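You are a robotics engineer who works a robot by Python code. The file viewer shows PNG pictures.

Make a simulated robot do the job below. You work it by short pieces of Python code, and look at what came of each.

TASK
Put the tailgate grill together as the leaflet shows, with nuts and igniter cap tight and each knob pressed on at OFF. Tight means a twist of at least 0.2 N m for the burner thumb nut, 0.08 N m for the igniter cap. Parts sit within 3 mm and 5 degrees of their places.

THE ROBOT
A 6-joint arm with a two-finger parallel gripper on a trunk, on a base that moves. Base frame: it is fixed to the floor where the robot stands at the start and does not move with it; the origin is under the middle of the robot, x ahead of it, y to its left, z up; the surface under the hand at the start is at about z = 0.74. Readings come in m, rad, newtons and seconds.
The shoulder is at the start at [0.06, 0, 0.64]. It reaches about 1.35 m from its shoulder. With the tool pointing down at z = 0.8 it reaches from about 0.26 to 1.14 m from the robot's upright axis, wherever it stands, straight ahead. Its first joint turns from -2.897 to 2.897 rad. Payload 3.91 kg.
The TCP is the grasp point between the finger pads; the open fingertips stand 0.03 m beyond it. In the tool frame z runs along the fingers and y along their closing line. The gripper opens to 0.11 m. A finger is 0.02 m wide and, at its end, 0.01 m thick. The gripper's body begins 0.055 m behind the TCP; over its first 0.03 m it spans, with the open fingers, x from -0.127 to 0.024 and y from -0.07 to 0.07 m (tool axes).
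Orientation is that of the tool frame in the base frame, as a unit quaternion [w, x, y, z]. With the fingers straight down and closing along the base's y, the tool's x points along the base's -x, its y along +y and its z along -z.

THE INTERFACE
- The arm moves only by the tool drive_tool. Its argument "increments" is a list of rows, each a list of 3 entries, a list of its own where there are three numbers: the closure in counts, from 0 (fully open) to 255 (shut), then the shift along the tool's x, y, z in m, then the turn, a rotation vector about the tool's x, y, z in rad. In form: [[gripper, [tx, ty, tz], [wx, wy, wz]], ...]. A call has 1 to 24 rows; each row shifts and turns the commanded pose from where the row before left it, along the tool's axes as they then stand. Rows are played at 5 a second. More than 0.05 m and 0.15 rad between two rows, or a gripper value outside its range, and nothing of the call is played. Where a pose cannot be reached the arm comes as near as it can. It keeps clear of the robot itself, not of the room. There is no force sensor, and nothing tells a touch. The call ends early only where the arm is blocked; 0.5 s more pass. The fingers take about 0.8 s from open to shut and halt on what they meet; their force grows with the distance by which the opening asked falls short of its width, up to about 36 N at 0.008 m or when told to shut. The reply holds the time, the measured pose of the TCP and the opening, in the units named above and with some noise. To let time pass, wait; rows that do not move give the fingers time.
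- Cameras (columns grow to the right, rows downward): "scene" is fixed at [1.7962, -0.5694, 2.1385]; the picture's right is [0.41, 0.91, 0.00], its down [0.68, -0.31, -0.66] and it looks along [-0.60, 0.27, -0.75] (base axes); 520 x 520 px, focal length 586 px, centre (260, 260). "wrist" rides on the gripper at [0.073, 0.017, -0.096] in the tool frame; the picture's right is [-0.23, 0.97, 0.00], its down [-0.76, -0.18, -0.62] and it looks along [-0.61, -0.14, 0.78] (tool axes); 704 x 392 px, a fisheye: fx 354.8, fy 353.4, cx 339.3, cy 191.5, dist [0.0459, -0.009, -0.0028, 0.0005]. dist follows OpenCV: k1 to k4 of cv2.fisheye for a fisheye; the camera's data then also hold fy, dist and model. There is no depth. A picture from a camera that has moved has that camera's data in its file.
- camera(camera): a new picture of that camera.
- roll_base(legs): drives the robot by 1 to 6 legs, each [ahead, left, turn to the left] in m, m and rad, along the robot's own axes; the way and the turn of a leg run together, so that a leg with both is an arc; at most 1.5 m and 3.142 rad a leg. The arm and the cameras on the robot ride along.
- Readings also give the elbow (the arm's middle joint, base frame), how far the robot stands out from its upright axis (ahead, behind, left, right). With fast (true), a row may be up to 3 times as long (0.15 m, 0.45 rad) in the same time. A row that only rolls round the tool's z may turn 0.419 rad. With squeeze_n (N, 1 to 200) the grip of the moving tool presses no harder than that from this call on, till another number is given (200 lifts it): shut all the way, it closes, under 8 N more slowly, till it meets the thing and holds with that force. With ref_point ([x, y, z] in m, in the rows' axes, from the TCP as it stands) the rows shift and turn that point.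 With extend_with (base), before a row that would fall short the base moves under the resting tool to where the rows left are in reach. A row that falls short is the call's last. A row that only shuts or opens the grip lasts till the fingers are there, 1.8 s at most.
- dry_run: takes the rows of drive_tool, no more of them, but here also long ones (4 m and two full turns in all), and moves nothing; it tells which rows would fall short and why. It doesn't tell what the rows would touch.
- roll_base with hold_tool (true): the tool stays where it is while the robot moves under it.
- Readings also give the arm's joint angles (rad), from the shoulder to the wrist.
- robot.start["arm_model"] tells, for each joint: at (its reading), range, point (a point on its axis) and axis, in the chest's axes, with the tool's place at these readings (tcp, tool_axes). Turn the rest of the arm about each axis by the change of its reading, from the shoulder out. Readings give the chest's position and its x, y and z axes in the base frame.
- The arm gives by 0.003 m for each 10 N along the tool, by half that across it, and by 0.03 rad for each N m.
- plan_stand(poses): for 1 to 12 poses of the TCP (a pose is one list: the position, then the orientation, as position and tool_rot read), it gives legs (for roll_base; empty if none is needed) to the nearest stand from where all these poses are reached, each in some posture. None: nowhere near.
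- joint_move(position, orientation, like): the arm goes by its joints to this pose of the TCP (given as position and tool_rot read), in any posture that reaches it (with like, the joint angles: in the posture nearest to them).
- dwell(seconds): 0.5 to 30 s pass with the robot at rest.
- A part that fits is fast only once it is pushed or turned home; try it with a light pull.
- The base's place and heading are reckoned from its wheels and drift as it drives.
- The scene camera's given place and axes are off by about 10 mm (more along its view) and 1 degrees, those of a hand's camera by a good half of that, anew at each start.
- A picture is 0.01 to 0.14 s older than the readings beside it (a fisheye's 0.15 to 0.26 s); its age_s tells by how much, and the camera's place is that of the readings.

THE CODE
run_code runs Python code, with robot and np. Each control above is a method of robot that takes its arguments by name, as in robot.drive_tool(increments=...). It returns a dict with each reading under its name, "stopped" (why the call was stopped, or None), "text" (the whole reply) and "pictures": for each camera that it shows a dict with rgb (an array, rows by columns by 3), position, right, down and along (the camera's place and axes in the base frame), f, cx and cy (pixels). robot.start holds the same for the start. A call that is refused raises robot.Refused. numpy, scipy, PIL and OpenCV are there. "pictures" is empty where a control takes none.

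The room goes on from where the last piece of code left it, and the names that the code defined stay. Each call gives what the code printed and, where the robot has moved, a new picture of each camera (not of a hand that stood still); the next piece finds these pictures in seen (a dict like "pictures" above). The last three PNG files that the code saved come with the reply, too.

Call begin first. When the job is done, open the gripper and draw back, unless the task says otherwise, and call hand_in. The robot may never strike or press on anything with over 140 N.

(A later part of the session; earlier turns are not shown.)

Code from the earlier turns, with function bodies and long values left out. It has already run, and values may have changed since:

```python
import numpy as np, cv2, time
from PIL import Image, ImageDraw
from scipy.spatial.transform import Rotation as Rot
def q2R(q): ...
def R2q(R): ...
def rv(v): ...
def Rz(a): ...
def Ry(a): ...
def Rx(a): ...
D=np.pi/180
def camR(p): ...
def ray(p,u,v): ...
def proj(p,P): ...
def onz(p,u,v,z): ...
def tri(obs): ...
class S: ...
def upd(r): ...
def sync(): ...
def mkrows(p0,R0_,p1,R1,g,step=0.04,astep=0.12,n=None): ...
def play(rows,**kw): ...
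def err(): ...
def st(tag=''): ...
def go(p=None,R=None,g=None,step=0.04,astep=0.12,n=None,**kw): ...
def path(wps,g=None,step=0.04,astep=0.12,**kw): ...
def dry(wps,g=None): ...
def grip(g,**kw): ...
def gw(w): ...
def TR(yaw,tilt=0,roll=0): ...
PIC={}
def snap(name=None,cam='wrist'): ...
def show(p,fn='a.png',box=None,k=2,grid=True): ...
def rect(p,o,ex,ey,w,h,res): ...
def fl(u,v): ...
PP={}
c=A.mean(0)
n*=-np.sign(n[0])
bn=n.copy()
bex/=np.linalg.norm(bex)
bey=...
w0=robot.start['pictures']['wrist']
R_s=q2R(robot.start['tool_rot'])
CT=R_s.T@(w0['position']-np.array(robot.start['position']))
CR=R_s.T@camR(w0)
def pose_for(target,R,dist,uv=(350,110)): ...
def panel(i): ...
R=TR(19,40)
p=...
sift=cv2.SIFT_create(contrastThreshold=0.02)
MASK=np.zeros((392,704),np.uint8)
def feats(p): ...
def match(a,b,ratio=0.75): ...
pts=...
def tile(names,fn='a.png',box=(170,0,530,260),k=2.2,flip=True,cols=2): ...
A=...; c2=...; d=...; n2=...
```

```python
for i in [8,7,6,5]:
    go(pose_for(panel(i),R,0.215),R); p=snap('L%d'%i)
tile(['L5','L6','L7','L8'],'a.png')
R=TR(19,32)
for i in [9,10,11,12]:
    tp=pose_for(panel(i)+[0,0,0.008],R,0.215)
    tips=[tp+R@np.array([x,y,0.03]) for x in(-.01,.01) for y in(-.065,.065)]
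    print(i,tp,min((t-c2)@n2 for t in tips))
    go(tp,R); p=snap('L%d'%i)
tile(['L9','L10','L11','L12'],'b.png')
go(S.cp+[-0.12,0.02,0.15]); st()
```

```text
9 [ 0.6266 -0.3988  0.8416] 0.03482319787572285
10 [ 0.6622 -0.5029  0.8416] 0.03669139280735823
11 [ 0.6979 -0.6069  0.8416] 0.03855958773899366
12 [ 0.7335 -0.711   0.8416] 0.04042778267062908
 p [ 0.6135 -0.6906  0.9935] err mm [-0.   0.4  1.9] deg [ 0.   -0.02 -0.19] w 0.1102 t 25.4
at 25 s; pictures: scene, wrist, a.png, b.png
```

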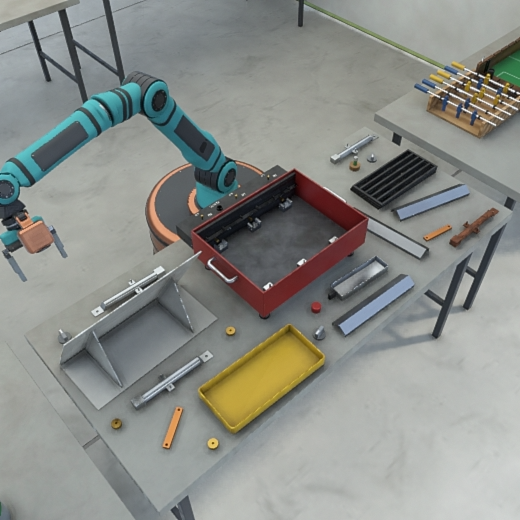

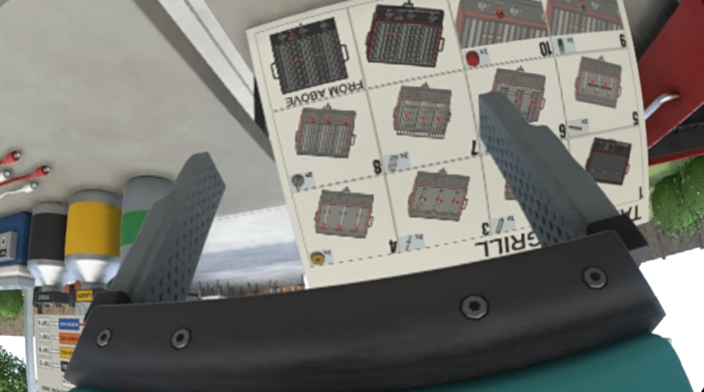

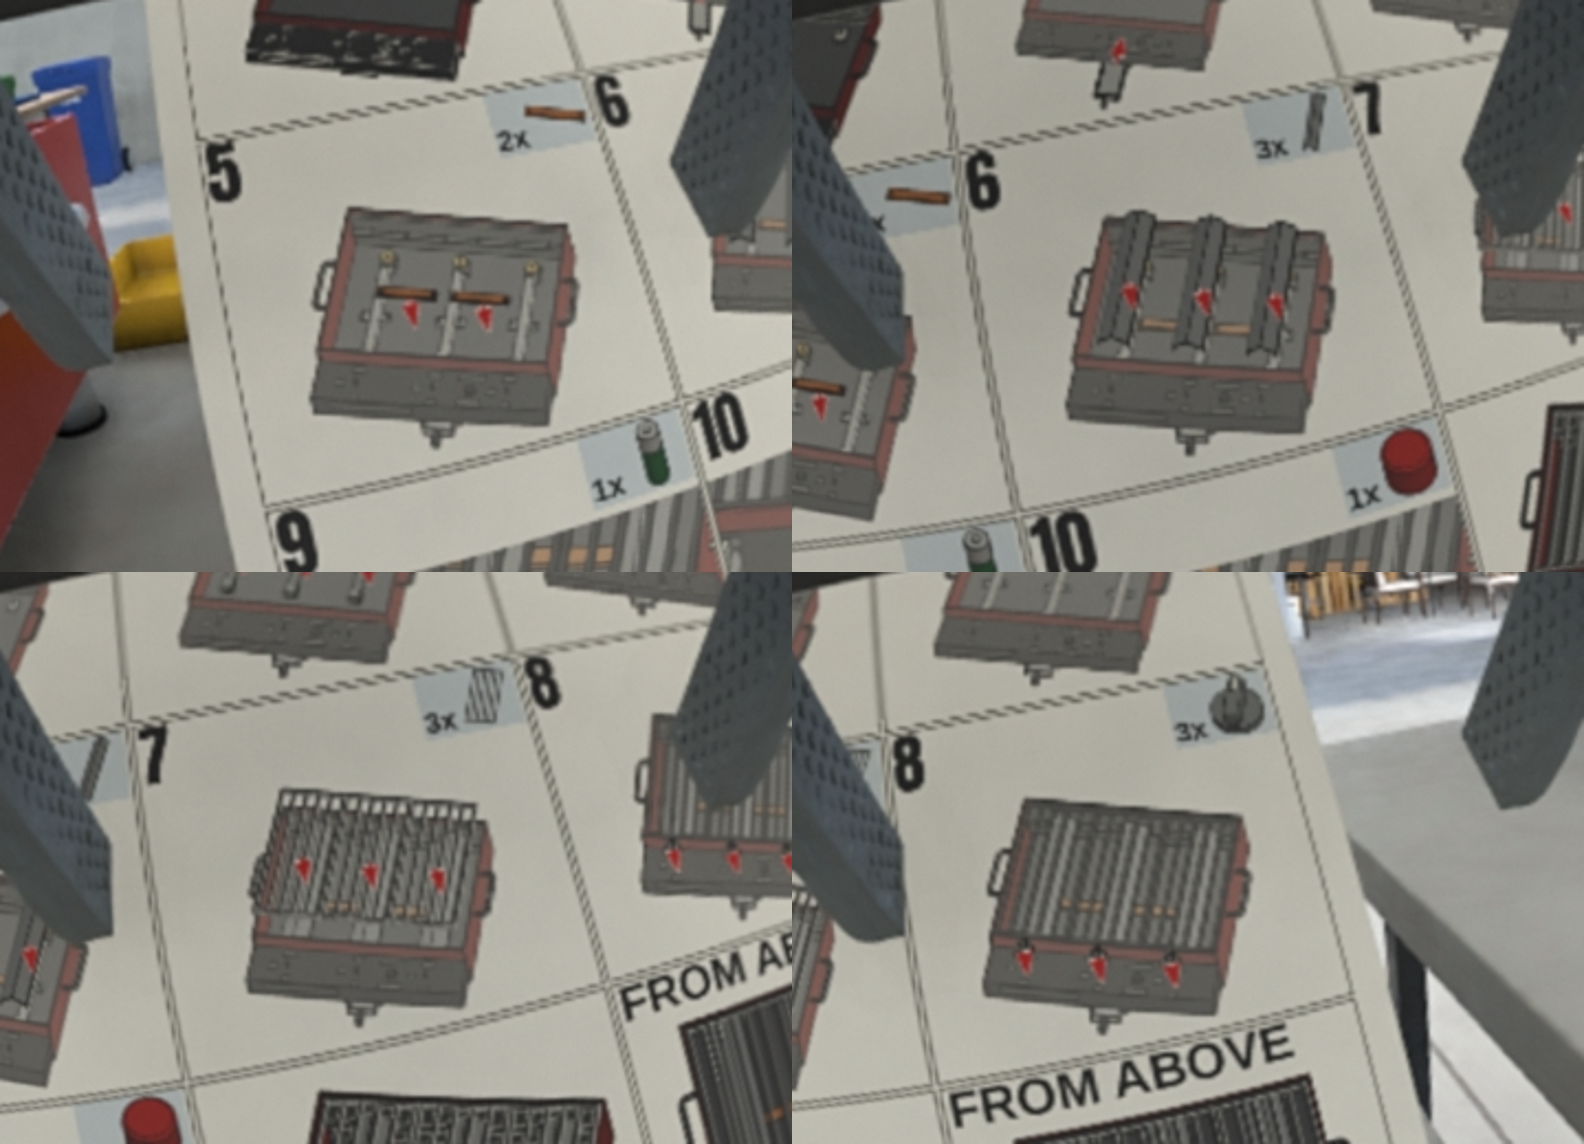

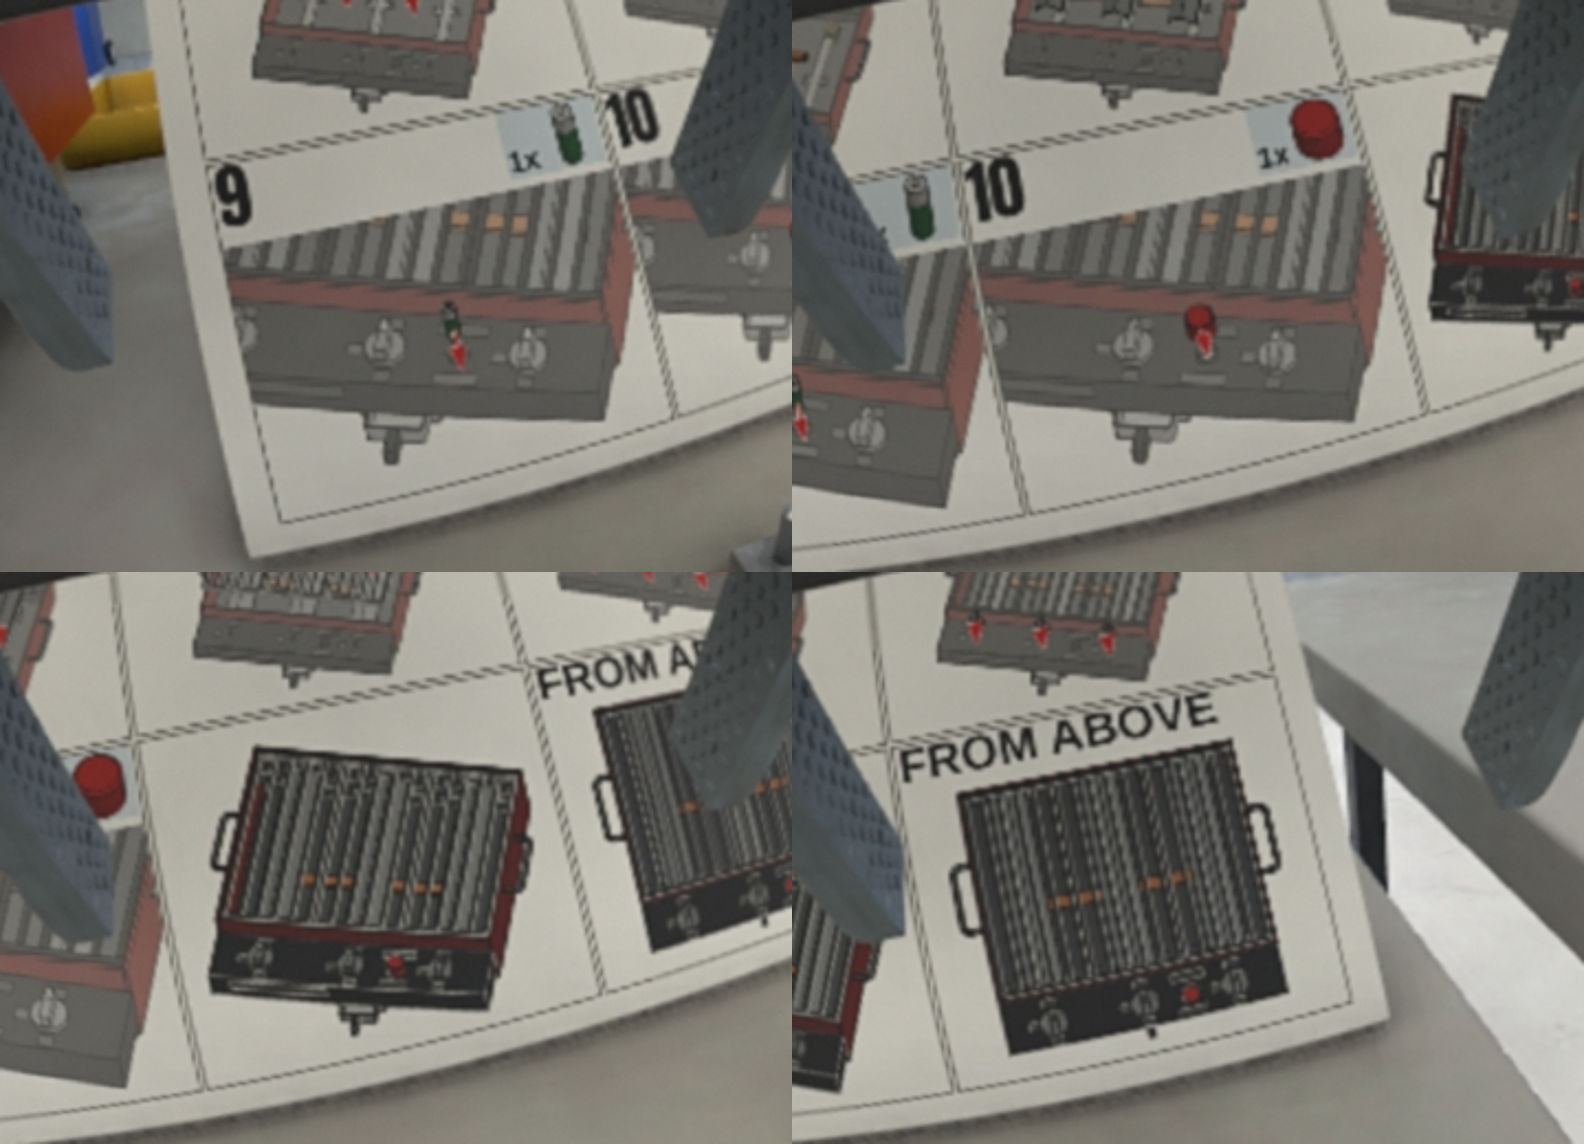

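```python
def look(name,target,yaw,tilt=-15,dist=0.3,uv=(350,110),via=None):
    R=TR(yaw,tilt); tp=pose_for(target,R,dist,uv)
    path((via or [])+[(tp,R)]); return snap(name)
go([0.58,-0.5,1.12],TR(18,0))
look('G0',[0.68,0.0,0.82],18,-15,0.42); st()
show(PIC['G0'],'a.png')
look('G1',[0.50,-0.06,0.85],18,-10,0.30); st()
show(PIC['G1'],'b.png')
look('G2',[0.80,0.04,0.82],18,0,0.30); st()
show(PIC['G2'],'c.png')
```

```text
p [0.6469 0.0008 1.1234] err mm [-0.  -0.6  2.1] deg [-0.07  0.12  0.11] w 0.1102 t 30.9
 p [ 0.4735 -0.0665  1.0335] err mm [-1.  -1.5  1.6] deg [-0.04 -0.02  0.02] w 0.1102 t 32.6
 p [0.7426 0.0228 0.9978] err mm [-2.2 -2.5  3.1] deg [-0.1  -0.13  0.06] w 0.1102 t 34.8
at 35 s; pictures: scene, wrist, a.png, b.png, c.png
```

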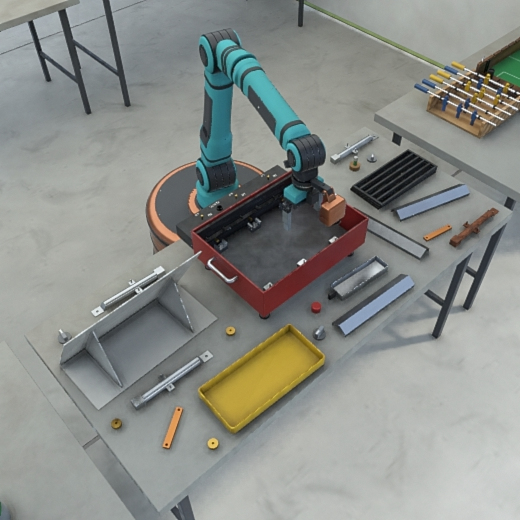

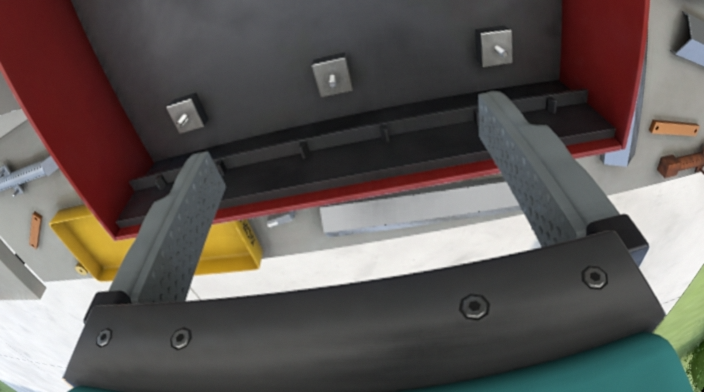

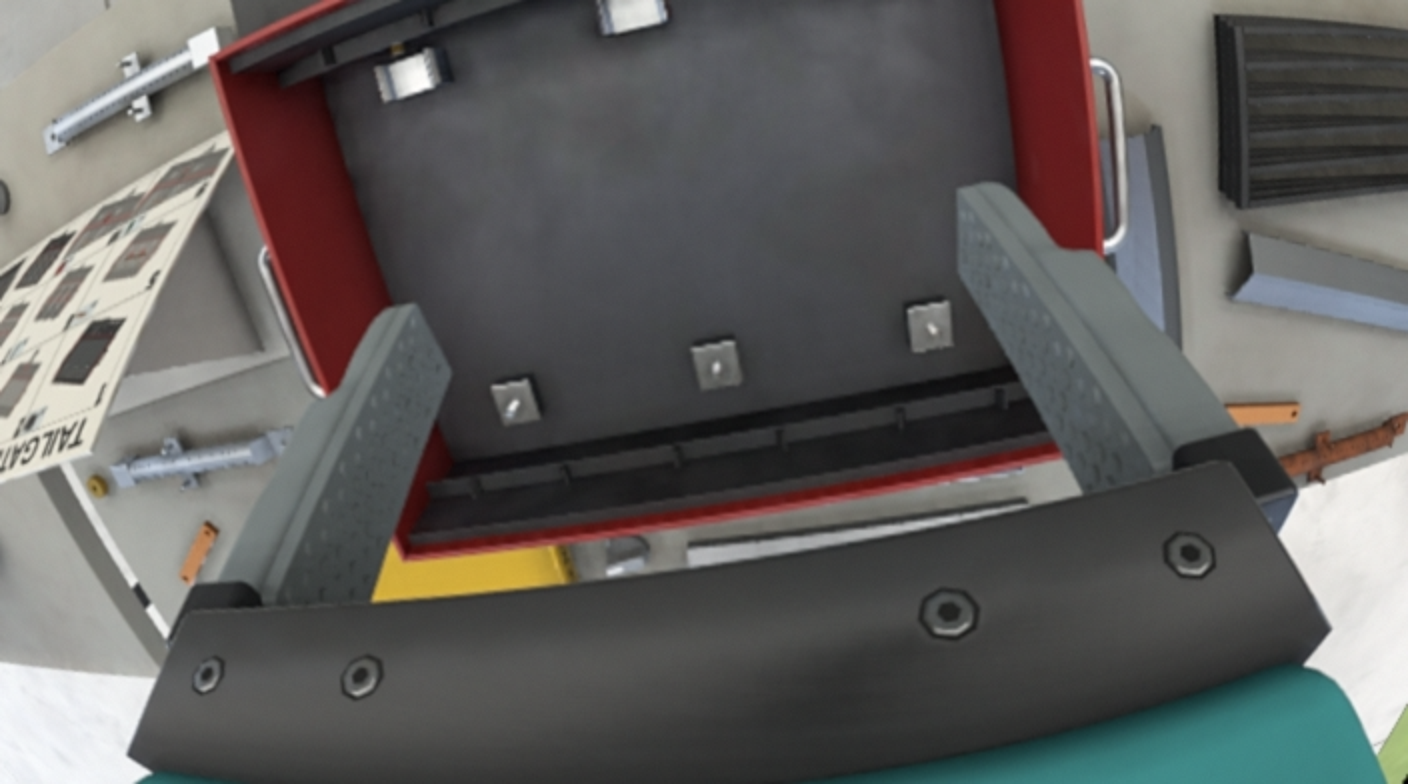

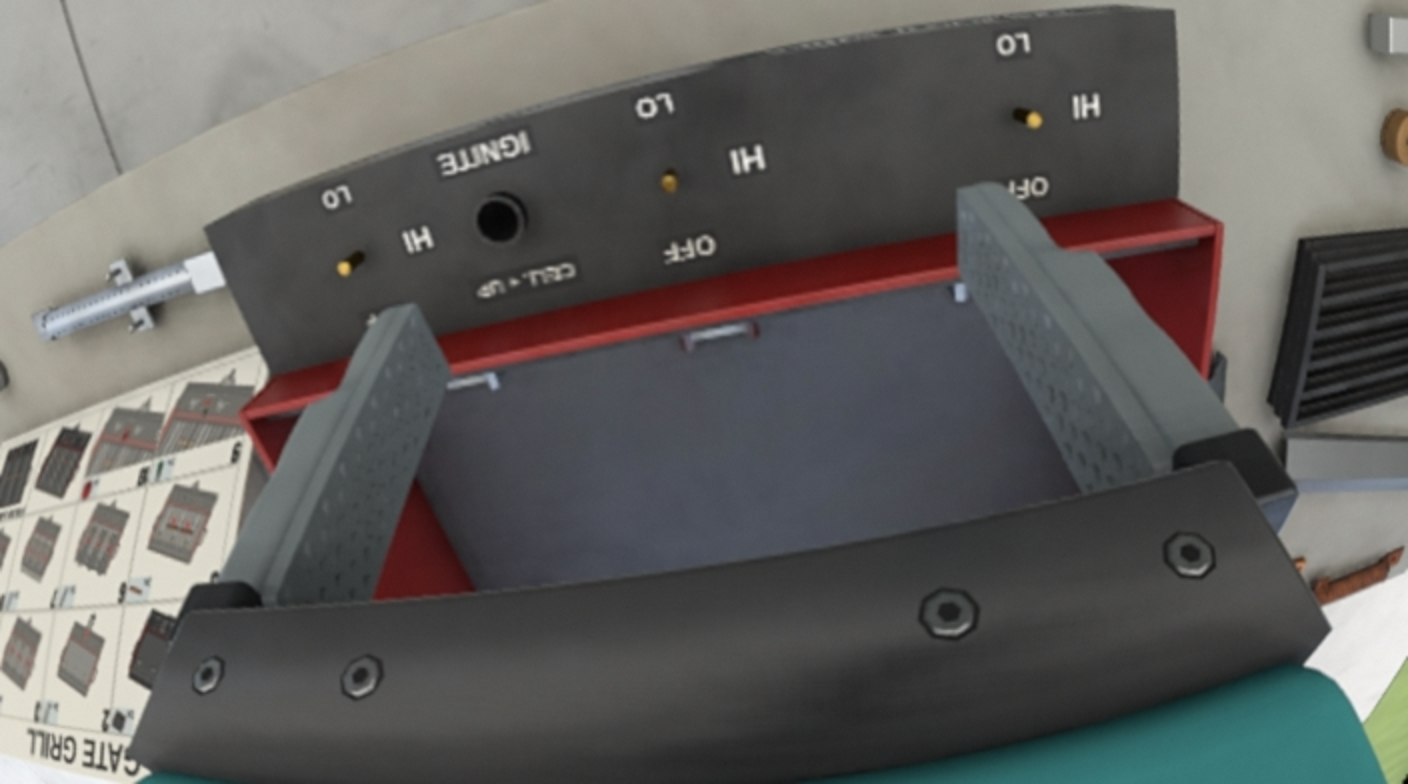

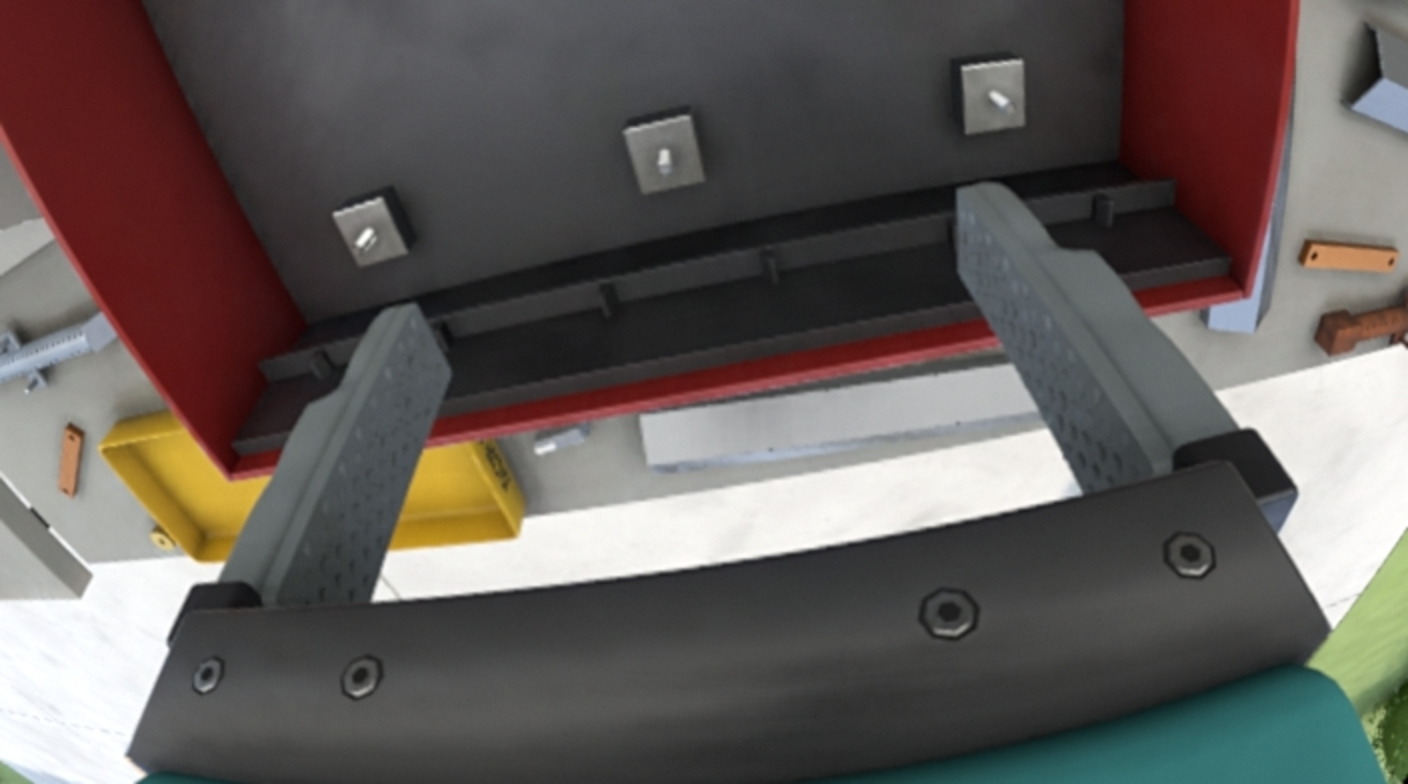

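```python
for i in range(5):
    r=robot.camera(camera='wrist'); p=r['pictures']['wrist']
    print(r.get('position'),r.get('tool_rot'),r.get('joint angles'),p['position'],p['along'],p['right'],r.get('clock'))
print(r['text'])
for i in range(6):
    r=grip(0); p=r['pictures'].get('wrist')
    print(r.get('position'),r.get('tool_rot'),r.get('joint angles'),p and (p['position'],p['along']),r.get('clock'),r['chest position'])
for nm,p in PIC.items():
    print(nm,p['tR'].T@(p['position']-p['tp']),Rot.from_matrix(CR.T@p['tR'].T@camR(p)).as_rotvec()/D,(p['tp']-p['cp'])*1000)
```

```text
None None None [0.6699 0.0174 1.0939] [ 0.623   0.053  -0.7804] [-0.0864  0.9963 -0.0013] None
None None None [0.6699 0.0174 1.0939] [ 0.623   0.053  -0.7804] [-0.0864  0.9963 -0.0013] None
None None None [0.6699 0.0174 1.0939] [ 0.623   0.053  -0.7804] [-0.0864  0.9963 -0.0013] None
None None None [0.6699 0.0174 1.0939] [ 0.623   0.053  -0.7804] [-0.0864  0.9963 -0.0013] None
None None None [0.6699 0.0174 1.0939] [ 0.623   0.053  -0.7804] [-0.0864  0.9963 -0.0013] None
taken
[0.7445, 0.0231, 0.9969] [0.002, -0.157, 0.988, -0.001] [-0.037, 0.143, 0.0, 1.539, -0.002, 1.452, -0.279] None 35.0 [0.0629, -0.0001, 0.6395]
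[0.7444, 0.0231, 0.997] [0.002, -0.157, 0.988, -0.001] [-0.035, 0.143, 0.0, 1.539, -0.002, 1.452, -0.279] None 35.3 [0.0629, -0.0001, 0.6395]
[0.7444, 0.0231, 0.9969] [0.002, -0.157, 0.988, -0.001] [-0.035, 0.143, 0.0, 1.539, -0.002, 1.452, -0.279] None 35.6 [0.0629, -0.0001, 0.6395]
[0.7444, 0.0231, 0.9969] [0.002, -0.157, 0.988, -0.001] [-0.035, 0.143, 0.0, 1.539, -0.002, 1.452, -0.279] None 35.9 [0.0629, -0.0001, 0.6395]
[0.7444, 0.0231, 0.9969] [0.002, -0.157, 0.988, -0.001] [-0.035, 0.143, 0.0, 1.539, -0.002, 1.452, -0.279] None 36.2 [0.0629, -0.0001, 0.6395]
[0.7444, 0.0231, 0.9969] [0.002, -0.157, 0.988, -0.001] [-0.035, 0.143, 0.0, 1.539, -0.002, 1.452, -0.279] None 36.5 [0.0629, -0.0001, 0.6395]
leaf0 [ 0.073   0.0173 -0.0955] [ 0.3069  0.1197 -0.1348] [-0.2 -0.9  2.6]
leaf1 [ 0.0722  0.0167 -0.096 ] [ 0.0581  0.2766 -0.09  ] [-0.5  0.8  2.3]
L2 [ 0.0726  0.0152 -0.0969] [ 0.1014  0.1424 -0.008 ] [-0.9407  0.9647  2.1241]
L1 [ 0.0712  0.0173 -0.0956] [ 0.1871  0.2782 -0.0267] [-0.7865 -0.1966  3.1241]
L3 [ 0.0721  0.0164 -0.0968] [-0.0347  0.1461 -0.1357] [0.005  0.8261 2.1241]
L4 [ 0.0717  0.016  -0.0946] [-0.2113  0.0813 -0.1009] [-1.1492 -1.0125  2.1241]
L8 [ 0.072   0.0161 -0.0954] [-0.0196  0.1453 -0.0267] [-0.7806 -1.6634  1.6068]
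L7 [ 0.0721  0.017  -0.096 ] [ 0.2009  0.0548 -0.1446] [-1.7263 -0.8248  1.6068]
L6 [ 0.0718  0.0164 -0.0959] [ 0.1532  0.0945 -0.106 ] [-0.8721 -0.4862  2.2068]
L5 [ 0.0721  0.016  -0.0966] [ 0.1029  0.0587 -0.1359] [-0.8178 -0.3476  1.5068]
L9 [ 0.0718  0.017  -0.0954] [ 0.0651  0.197  -0.0568] [-1.2836 -0.5996  1.9033]
L10 [ 0.0701  0.0173 -0.095 ] [ 0.0146  0.2006 -0.1337] [-1.3379 -2.1382  0.8033]
L11 [ 0.0704  0.0169 -0.095 ] [-0.0174  0.0741 -0.1383] [-0.6921  0.4232  0.8033]
L12 [ 0.0703  0.0188 -0.0939] [-0.0335  0.2506 -0.0673] [-0.1464 -1.3154  2.8033]
G0 [ 0.0725  0.0168 -0.0962] [-0.031   0.146  -0.0086] [-0.0013 -0.6255  2.1152]
G1 [ 0.0707  0.0172 -0.0979] [-0.0129  0.1573 -0.1119] [-0.993  -1.4647  1.585 ]
G2 [ 0.0706  0.0172 -0.0963] [ 0.0495  0.1919 -0.0742] [-2.2229 -2.5243  3.1314]
at 37 s; pictures: scene, wrist
```

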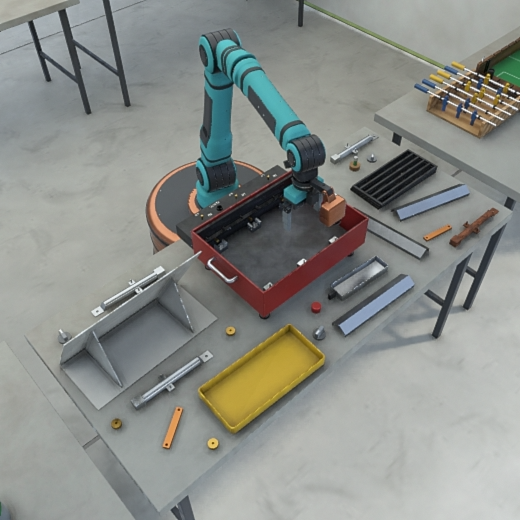

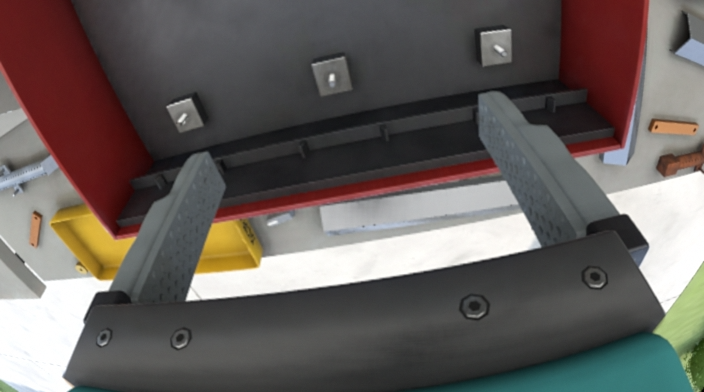

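```python
def still(n=2): return play([[S.g,[0,0,0],[0,0,0]]]*n)
def look(name,target,yaw,tilt=-15,dist=0.3,uv=(350,110),via=None,roll=0):
    R=TR(yaw,tilt,roll); tp=pose_for(target,R,dist,uv)
    path((via or [])+[(tp,R)]); still(); return snap(name)
snap('G2')
T=[0.50,-0.07,0.85]
for i,(y,t,d,uv) in enumerate([(18,-15,0.24,(350,110)),(-20,-10,0.27,(350,80)),(-70,-15,0.25,(330,120)),(-120,-10,0.28,(350,100)),(-155,-20,0.26,(350,140)),(-70,5,0.3,(380,60)),(10,10,0.28,(300,140)),(60,-15,0.25,(350,110)),(110,-10,0.28,(350,90)),(150,-15,0.26,(350,120))]):
    look('C%d'%i,T,y,t,d,uv); st(str(i))
tile(['C%d'%i for i in range(10)],'a.png',box=(0,0,704,300),k=1,flip=False)
```

```text
0 p [ 0.5011 -0.0701  0.9762] err mm [0.1 0.8 1.6] deg [ 0.19 -0.07  0.09] w 0.1102 t 38.9
1 p [ 0.5029 -0.0757  1.0094] err mm [ 0.8 -1.   1.2] deg [-0.13  0.04 -0.1 ] w 0.1102 t 41.0
2 p [ 0.5116 -0.0613  0.9838] err mm [-0.5 -0.7  1.7] deg [-0.05 -0.07 -0.21] w 0.1102 t 43.6
3 p [ 0.5073 -0.0601  1.0142] err mm [ 0.7 -1.5 -0.5] deg [-0.   -0.33 -0.15] w 0.1102 t 46.1
4 p [ 0.5118 -0.0703  0.992 ] err mm [-0.6 -0.9  1.3] deg [-0.1   0.17 -0.03] w 0.1102 t 48.4
5 p [ 0.4594 -0.0433  1.0363] err mm [ 1.1 -0.8  0.6] deg [ 0.04 -0.34  0.06] w 0.1102 t 51.9
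6 p [ 0.4109 -0.0419  0.9816] err mm [ 0.5 -1.1 -0.2] deg [-0.27 -0.16 -0.23] w 0.1102 t 55.2
7 p [ 0.5004 -0.0724  0.9848] err mm [ 0.5 -1.3  0.4] deg [-0.02 -0.15 -0.08] w 0.1102 t 58.0
8 p [ 0.5039 -0.076   1.0164] err mm [ 0.5 -1.2 -0.1] deg [-0.1  -0.15 -0.05] w 0.1102 t 60.6
9 p [ 0.5072 -0.077   0.9932] err mm [-0.4 -0.6  0.5] deg [-0.    0.   -0.18] w 0.1102 t 62.9
at 63 s; pictures: scene, wrist, a.png
```

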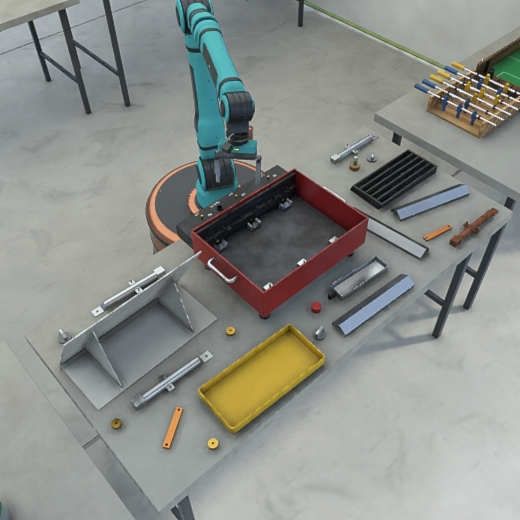

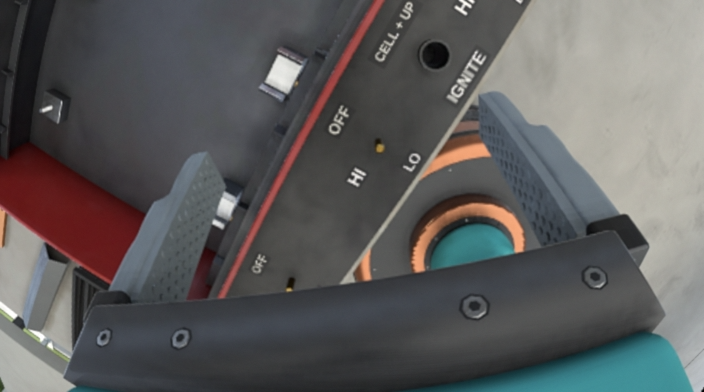

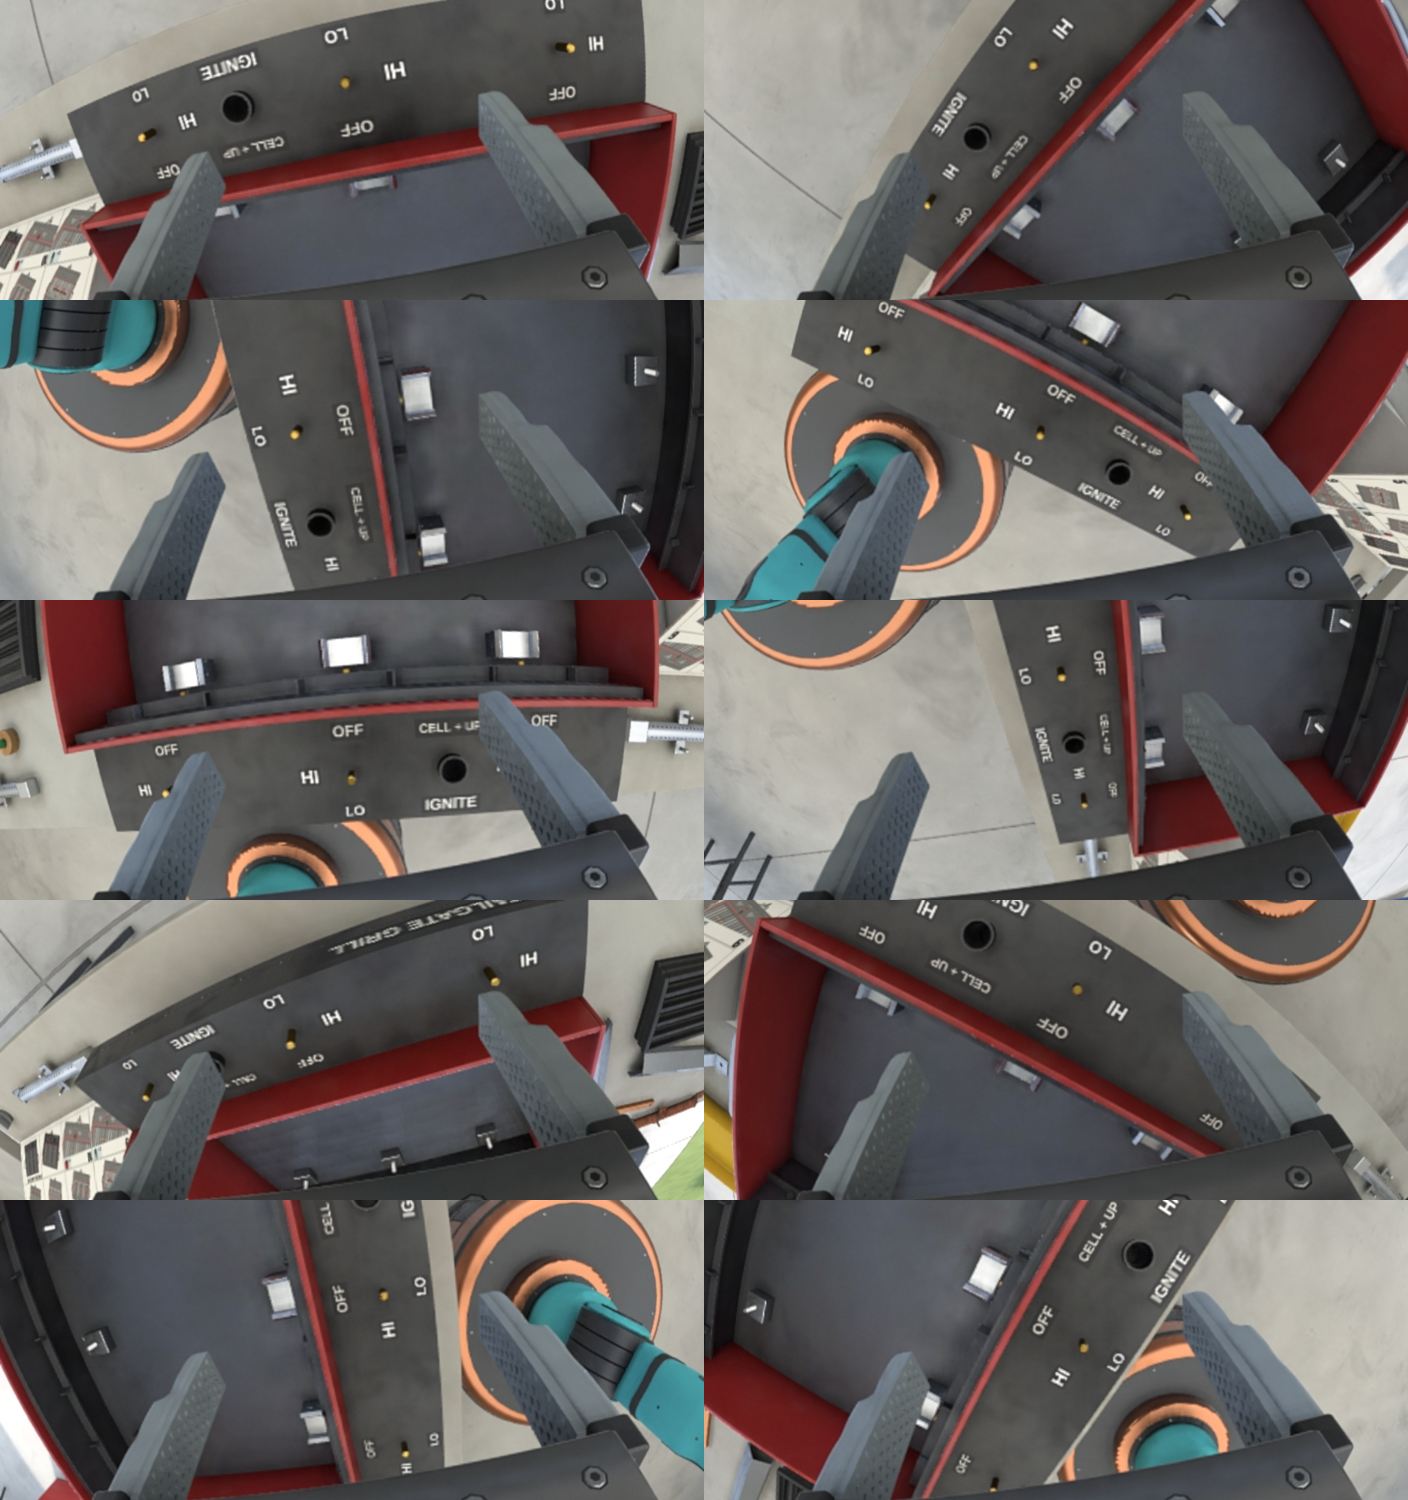

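```python
from scipy.optimize import least_squares
for a_,b_ in [((357,127),(347,131)),((394,70),(310,177)),((336,35),(355,211)),((229,66),(450,202)),((562,93),(166,150))]:
    print(tri([(PIC['C0'],*a_),(PIC['C4'],*b_)]))
for nm in ['C%d'%i for i in range(10)]+['G2']:
    p=PIC[nm]
    print(nm,'cam vs read',p['tR'].T@(p['position']-p['tp'])*1000,Rot.from_matrix(CR.T@p['tR'].T@camR(p)).as_rotvec()/D,'cam vs cmd',p['cR'].T@(p['position']-p['cp'])*1000,Rot.from_matrix(CR.T@p['cR'].T@camR(p)).as_rotvec()/D)
```

```text
(array([ 0.5094, -0.065 ,  0.8551]), [0.9, 0.8])
(array([ 0.4688, -0.0456,  0.8542]), [1.2, 1.0])
(array([ 0.4502, -0.0847,  0.8538]), [1.2, 1.0])
(array([ 0.4749, -0.1548,  0.8527]), [0.3, 0.2])
(array([0.464 , 0.0746, 0.8568]), [1.6, 1.4])
C0 cam vs read [ 71.986   16.4445 -96.0979] [0.0777 0.1436 0.0654] cam vs cmd [ 72.3785  16.7886 -97.6271] [-0.0163  0.3421  0.0646]
C1 cam vs read [ 73.6545  17.5339 -96.3215] [-0.0109  0.2202 -0.0737] cam vs cmd [ 72.7594  17.2725 -97.6012] [-0.043   0.0502 -0.0477]
C2 cam vs read [ 72.0699  18.4215 -96.6844] [ 0.0595  0.3423 -0.1037] cam vs cmd [ 72.0987  17.7898 -98.3418] [0.0093 0.3127 0.1144]
C3 cam vs read [ 74.9979  15.8965 -96.5023] [ 0.0836  0.2338 -0.1768] cam vs cmd [ 73.6857  16.8067 -96.4898] [0.3124 0.3807 0.0652]
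C4 cam vs read [ 74.0461  17.4265 -94.7053] [ 0.0803  0.0994 -0.0974] cam vs cmd [ 73.9213  18.0071 -95.9866] [-0.1     0.1426 -0.0306]
C5 cam vs read [ 72.6057  16.8289 -95.9055] [0.1271 0.0266 0.0228] cam vs cmd [ 71.5287  16.9939 -96.4142] [0.1296 0.3176 0.2174]
C6 cam vs read [ 71.5317  16.0769 -97.6615] [ 0.1769  0.184  -0.0534] cam vs cmd [ 71.437   15.6443 -97.1941] [-0.0078 -0.1532 -0.0961]
C7 cam vs read [ 73.3462  15.5405 -96.8024] [ 0.0299  0.2013 -0.1007] cam vs cmd [ 74.3369  14.7812 -96.877 ] [-0.0556  0.0524 -0.0785]
C8 cam vs read [ 73.4994  15.49   -96.9977] [ 0.0328  0.2505 -0.1151] cam vs cmd [ 74.4611  15.6952 -96.8591] [ 0.154   0.1064 -0.1431]
C9 cam vs read [ 73.1099  15.986  -96.1515] [ 0.0466  0.1473 -0.0794] cam vs cmd [ 73.1112  16.8365 -96.6388] [0.0598 0.0786 0.0823]
G2 cam vs read [ 72.7469  16.85   -97.1093] [ 0.1408  0.2295 -0.0489] cam vs cmd [ 74.2063  15.0429 -99.0314] [-0.0961  0.1896 -0.1553]
at 63 s; pictures: none, as the robot has not moved
```

```python
yaw0=18*D
eu=np.array([np.cos(yaw0),np.sin(yaw0),0]); ev=np.array([-np.sin(yaw0),np.cos(yaw0),0])
p=PIC['C0']
labs={'LOm':((336,35),.03),'HIm':((394,70),.03),'OFFm':((357,127),.036),'IGN':((229,66),.05),'HIr':((187,121),.024),'LOr':((140,94),.026),'CELL':((253,148),.055),'HIl':((596,44),.028),'OFFl':((562,93),.036)}
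names=['C%d'%i for i in range(10)]
def patch(p,P,w,h,res=0.0004):
    o=P-ev*w/2-eu*h/2
    im=rect(p,o,ev,eu,w,h,res); mk=rect(dict(p,rgb=MASK),o,ev,eu,w,h,res)
    return cv2.cvtColor(im,cv2.COLOR_RGB2GRAY).astype(np.float32),mk
def subpk(m):
    j,i=np.unravel_index(m.argmax(),m.shape); v=m[j,i]
    if 0<i<m.shape[1]-1 and 0<j<m.shape[0]-1:
        dx=0.5*(m[j,i-1]-m[j,i+1])/(m[j,i-1]-2*v+m[j,i+1]); dy=0.5*(m[j-1,i]-m[j+1,i])/(m[j-1,i]-2*v+m[j+1,i])
        return i+dx,j+dy,v
    return i,j,0
OBS=[];X0=[]
for k,(uv,w) in labs.items():
    P=onz(PIC['C0'],*uv,0.854); t,_=patch(PIC['C0'],P,w,0.018); l=[]
    for nm in names:
        im,mk=patch(PIC[nm],P,w+0.016,0.034)
        m=cv2.matchTemplate(im,t,cv2.TM_CCOEFF_NORMED); i,j,v=subpk(m)
        if v>0.8 and mk[int(j):int(j)+t.shape[0],int(i):int(i)+t.shape[1]].min()>200:
            Q=P+ev*(i*0.0004-0.008)+eu*(j*0.0004-0.008); l.append((nm,len(X0),proj(PIC[nm],Q)))
    print(k,len(l)); OBS+=l; X0.append(P)
NL=len(X0)
# leaflet matches
for x,y in [('L1','L2'),('L2','L3'),('L3','L4'),('leaf1','L2'),('leaf0','L2'),('L2','L6'),('L6','L10'),('L7','L11'),('L5','L6'),('L6','L7'),('L10','L11'),('leaf1','L11'),('leaf1','L10'),('leaf0','L7'),('leaf0','leaf1')]:
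    a,b=PIC[x],PIC[y]; l=[]
    for i,j in match(a,b,0.7):
        d=ray(a,*a['kp'][i]); P=a['position']+d*((c2-a['position'])@n2)/(d@n2)
        if np.linalg.norm(proj(b,P)-b['kp'][j])<14 and 0.76<P[2]<1.0: l.append((P,i,j))
    l=l[::max(1,len(l)//14)]
    for P,i,j in l: OBS+=[(x,len(X0),a['kp'][i]),(y,len(X0),b['kp'][j])]; X0.append(P)
X0=np.array(X0); print(len(X0),len(OBS))
from scipy.sparse import lil_matrix
def setcam(p,pos,Rc): return dict(p,position=pos,right=Rc[:,0],down=Rc[:,1],along=Rc[:,2])
def BA(OBS,X0,mode='cam',sp=0.0005,sr=0.002):
    nms=sorted(set(o[0] for o in OBS)); ix={n:i for i,n in enumerate(nms)}; N=len(nms)
    by={n:(np.array([o[1] for o in OBS if o[0]==n]),np.array([o[2] for o in OBS if o[0]==n])) for n in nms}
    def base(p):
        if mode=='cam': return p['position'],camR(p)
        if mode=='read': return p['tp']+p['tR']@CT,p['tR']@CR
        if mode=='cmd': return p['cp']+p['cR']@CT,p['cR']@CR
    def f(x):
        X=x[6+6*N:].reshape(-1,3); r=[]
        for n in nms:
            o,Rc=base(PIC[n]); d=x[6+6*ix[n]:12+6*ix[n]]
            q=setcam(PIC[n],o+Rc@x[:3]+d[:3],rv(d[3:])@Rc@rv(x[3:6]))
            r.append(((proj(q,X[by[n][0]])-by[n][1])/0.3).ravel())
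        r.append((x[6:6+6*N].reshape(-1,6)/([sp]*3+[sr]*3)).ravel())
        return np.concatenate(r)
    x=np.concatenate([np.zeros(6+6*N),X0.ravel()]); M=len(f(x)); J=lil_matrix((M,len(x))); k=0
    for n in nms:
        for j in by[n][0]:
            J[k:k+2,:6]=1; J[k:k+2,6+6*ix[n]:12+6*ix[n]]=1; J[k:k+2,6+6*N+3*j:9+6*N+3*j]=1; k+=2
    for j in range(6*N): J[k+j,6+j]=1
    from scipy.optimize._numdiff import approx_derivative, group_columns
    Js=J.tocsr(); grp=group_columns(Js)
    for it in range(12):
        r=f(x); Jm=approx_derivative(f,x,method='2-point',abs_step=1e-7,sparsity=(Js,grp)).toarray()
        w=np.ones(M); 
        if it>1: w[:k]=1/np.sqrt(1+(r[:k]/2)**2)
        A=Jm*w[:,None]; H=A.T@A+1e-3*np.eye(len(x)); x=x-np.linalg.solve(H,A.T@(r*w))
    r=f(x); sd=np.sqrt(np.diag(np.linalg.inv(H))[:6])
    d=x[6:6+6*N].reshape(-1,6)
    print(mode,'t',x[:3]*1000,'r',x[3:6]/D,'sd',sd[:3]*1000,sd[3:]/D,'\n  med px',np.median(abs(r[:k]))*0.3,'pose rms',d[:,:3].std(0)*1000,d[:,3:].std(0)/D,'cost',(r[k:]**2).sum())
    return x[:6],x[6+6*N:].reshape(-1,3),dict(zip(nms,d))
res={m:BA(OBS,X0,m) for m in ['cam','read','cmd']}
print(res['cam'][1][:NL])
```

```text
LOm 10
HIm 10
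OFFm 10
IGN 7
HIr 4
LOr 4
CELL 6
HIl 3
OFFl 2
232 502
cam t [-0.8431 -1.7001  0.9615] r [-0.9787  0.0142  0.2754] sd [0.3942 0.8979 1.884 ] [0.1102 0.0839 0.0976] 
  med px 0.053939980991941645 pose rms [0.3611 0.3964 0.5042] [0.0622 0.1144 0.1071] cost 91.34502904103547
read t [-3.0451 -1.8867  0.0872] r [-0.5488  0.203   0.1184] sd [0.3908 0.8988 1.8811] [0.1099 0.0835 0.0973] 
  med px 0.0520911241823967 pose rms [0.352  0.4927 0.6345] [0.0627 0.1349 0.1259] cost 125.51826235889592
cmd t [-2.7886 -0.5304 -4.7545] r [-0.5344  0.1334  0.1898] sd [0.3951 0.9033 1.8706] [0.1099 0.0832 0.0975] 
  med px 0.04620498318743672 pose rms [0.2633 0.3852 0.5525] [0.088  0.1269 0.1524] cost 119.32261652621804
[[ 0.453  -0.084   0.8675]
 [ 0.4705 -0.0472  0.8675]
 [ 0.5089 -0.0657  0.8675]
 [ 0.4759 -0.1498  0.8676]
 [ 0.5142 -0.1809  0.8674]
 [ 0.4963 -0.2178  0.8675]
 [ 0.5297 -0.133   0.8676]
 [ 0.4278  0.0869  0.8675]
 [ 0.4663  0.0679  0.8678]]
at 63 s; pictures: none, as the robot has not moved
```

```python
T=[0.48,-0.08,0.867]
views=[(150,-45,0,0.24,(350,180)),(110,-15,30,0.22,(350,110)),(60,-20,-30,0.22,(350,110)),(18,-45,0,0.22,(350,200)),(18,-20,0,0.19,(350,90)),(18,-20,0,0.42,(350,90)),(-30,-20,30,0.22,(350,110)),(-72,25,0,0.24,(350,60)),(-120,-20,-30,0.22,(350,110)),(-155,20,0,0.26,(350,60))]
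for y,t,ro,d,uv in views:
    R=TR(y,t,ro); tp=pose_for(T,R,d,uv)
    pts_=np.array([tp+R@np.array(v) for v in [(0,.065,.03),(0,-.065,.03),(-.14,.04,-.04),(-.14,-.04,-.04),(.1,0,-.08)]])
    print(y,t,ro,tp,pts_[:,2].min(),pts_[:,1].min())
print(dry([(pose_for(T,TR(y,t,ro),d,uv),TR(y,t,ro)) for y,t,ro,d,uv in views]))
```

```text
150 -45 0 [ 0.4606 -0.0781  0.9851] 0.914417423055592 -0.14500476681649452
110 -15 30 [ 0.5301 -0.0614  0.9574] 0.9009443330064271 -0.12160570827950509
60 -20 -30 [ 0.4421 -0.0476  0.9595] 0.9045142281007884 -0.08844915460298643
18 -45 0 [ 0.4799 -0.0715  0.9667] 0.8960142301479791 -0.13988587218131984
18 -20 0 [ 0.5073 -0.0784  0.9422] 0.9139675785406347 -0.14335659614176005
18 -20 0 [ 0.4953 -0.0679  1.1716] 1.1434207204544475 -0.13293713936186924
-30 -20 30 [ 0.4604 -0.1304  0.9571] 0.902101968557252 -0.2460193068808672
-72 25 0 [ 0.4546 -0.0282  0.9868] 0.9596502597530006 -0.14513396257055683
-120 -20 -30 [ 0.5179 -0.1124  0.9595] 0.9045142281007884 -0.2579982300422615
-155 20 0 [ 0.53   -0.0486  1.0072] 0.9790589922465499 -0.1346386458130942
would fall short: row 9 (row 9: joint 5 at its end (1 is at the shoulder); short by 0.014 m and 0.017 rad; another posture of the arm reaches the last pose; with extend_with the robot looks for a place from which the rows are in reach)
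at 63 s; pictures: scene, wrist
```

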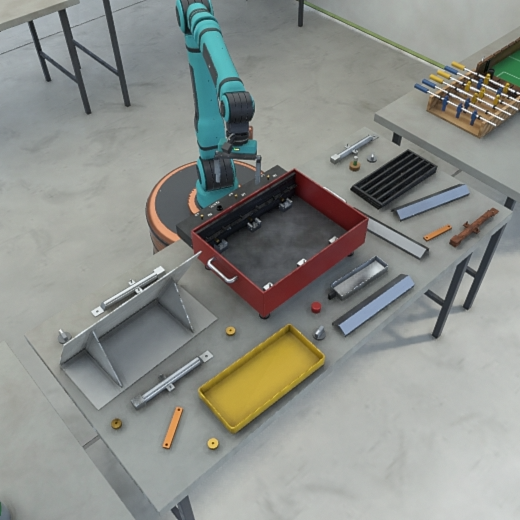

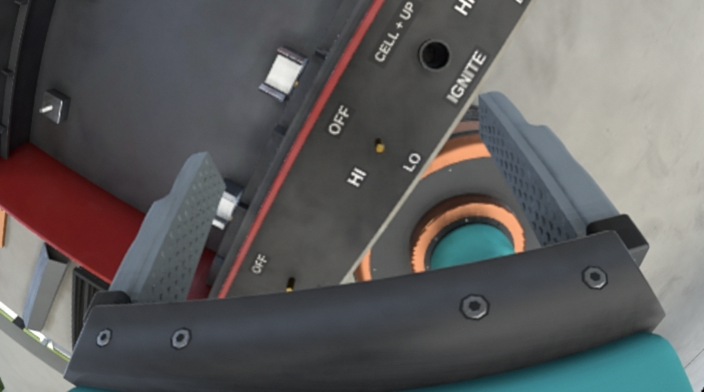

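```python
views=[(150,-45,0,0.28,(350,180)),(110,-15,28,0.28,(350,110)),(60,-20,-28,0.28,(350,110)),(18,-28,0,0.28,(350,180)),(18,-20,0,0.22,(350,90)),(18,-20,0,0.42,(350,90)),(-30,-15,25,0.28,(350,110)),(-72,25,0,0.26,(350,60)),(-120,-20,-25,0.28,(350,110)),(-155,20,0,0.27,(350,60))]
t_=dry([(pose_for(T,TR(y,t,ro),d,uv),TR(y,t,ro)) for y,t,ro,d,uv in views]); print(t_)
if t_.startswith('every'):
    for i,(y,t,ro,d,uv) in enumerate(views):
        look('C%d'%(i+10),T,y,t,d,uv,roll=ro); st(str(i))
    tile(['C%d'%i for i in range(10,20)],'a.png',box=(0,0,704,300),k=1,flip=False)
```

```text
would fall short: row 9 (row 9: joint 5 at its end (1 is at the shoulder); short by 0.017 m and 0.0 rad; another posture of the arm reaches the last pose; with extend_with the robot looks for a place from which the rows are in reach)
at 63 s; pictures: scene, wrist
```

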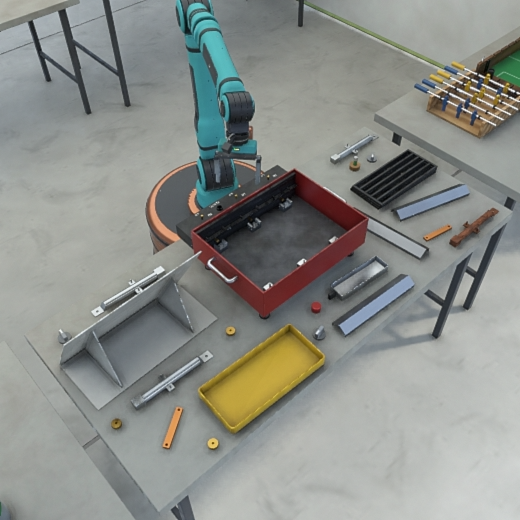

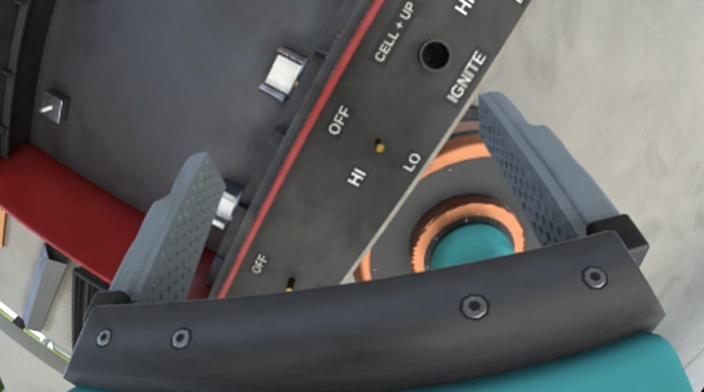

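```python
views[5]=(18,-8,0,0.42,(350,40)); views[3]=(18,-25,0,0.28,(350,180))
t_=dry([(pose_for(T,TR(y,t,ro),d,uv),TR(y,t,ro)) for y,t,ro,d,uv in views]); print(t_)
if t_.startswith('every'):
    for i,(y,t,ro,d,uv) in enumerate(views):
        look('C%d'%(i+10),T,y,t,d,uv,roll=ro); st(str(i))
    tile(['C%d'%i for i in range(10,20)],'a.png',box=(0,0,704,300),k=1,flip=False)
```

```text
every row is in reach
0 p [ 0.4532 -0.0799  1.0248] err mm [-0.1 -1.   0.4] deg [-0.13 -0.13  0.22] w 0.1102 t 65.6
1 p [ 0.5506 -0.0669  1.0146] err mm [-0.8 -1.3  0.7] deg [-0.09  0.03  0.25] w 0.1102 t 69.4
2 p [ 0.4162 -0.0419  1.0142] err mm [ 0.4 -0.6  1.4] deg [ 0.02 -0.14 -0.11] w 0.1102 t 72.2
3 p [ 0.447  -0.0774  1.0234] err mm [0.9 0.5 0.3] deg [-0.23  0.11  0.19] w 0.1102 t 75.0
4 p [ 0.5064 -0.0776  0.9728] err mm [ 0.6 -0.6  0.7] deg [-0.14 -0.09 -0.33] w 0.1102 t 76.4
5 p [ 0.4926 -0.084   1.18  ] err mm [ 0.7 -1.8  0.7] deg [ 0.1   0.03 -0.01] w 0.1102 t 78.6
6 p [ 0.4382 -0.1313  1.0202] err mm [-0.9 -0.3  2.9] deg [0.04 0.17 0.  ] w 0.1102 t 81.3
7 p [ 0.452  -0.0157  1.0022] err mm [ 0.8 -0.6  0.6] deg [-0.09 -0.25 -0.28] w 0.1102 t 84.2
8 p [ 0.5374 -0.116   1.0167] err mm [0.1 0.2 0.4] deg [ 0.   -0.11  0.03] w 0.1102 t 88.1
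9 p [ 0.5359 -0.0472  1.0171] err mm [ 0.2 -0.8  1.9] deg [-0.26  0.01  0.15] w 0.1102 t 91.7
at 92 s; pictures: scene, wrist, a.png
```

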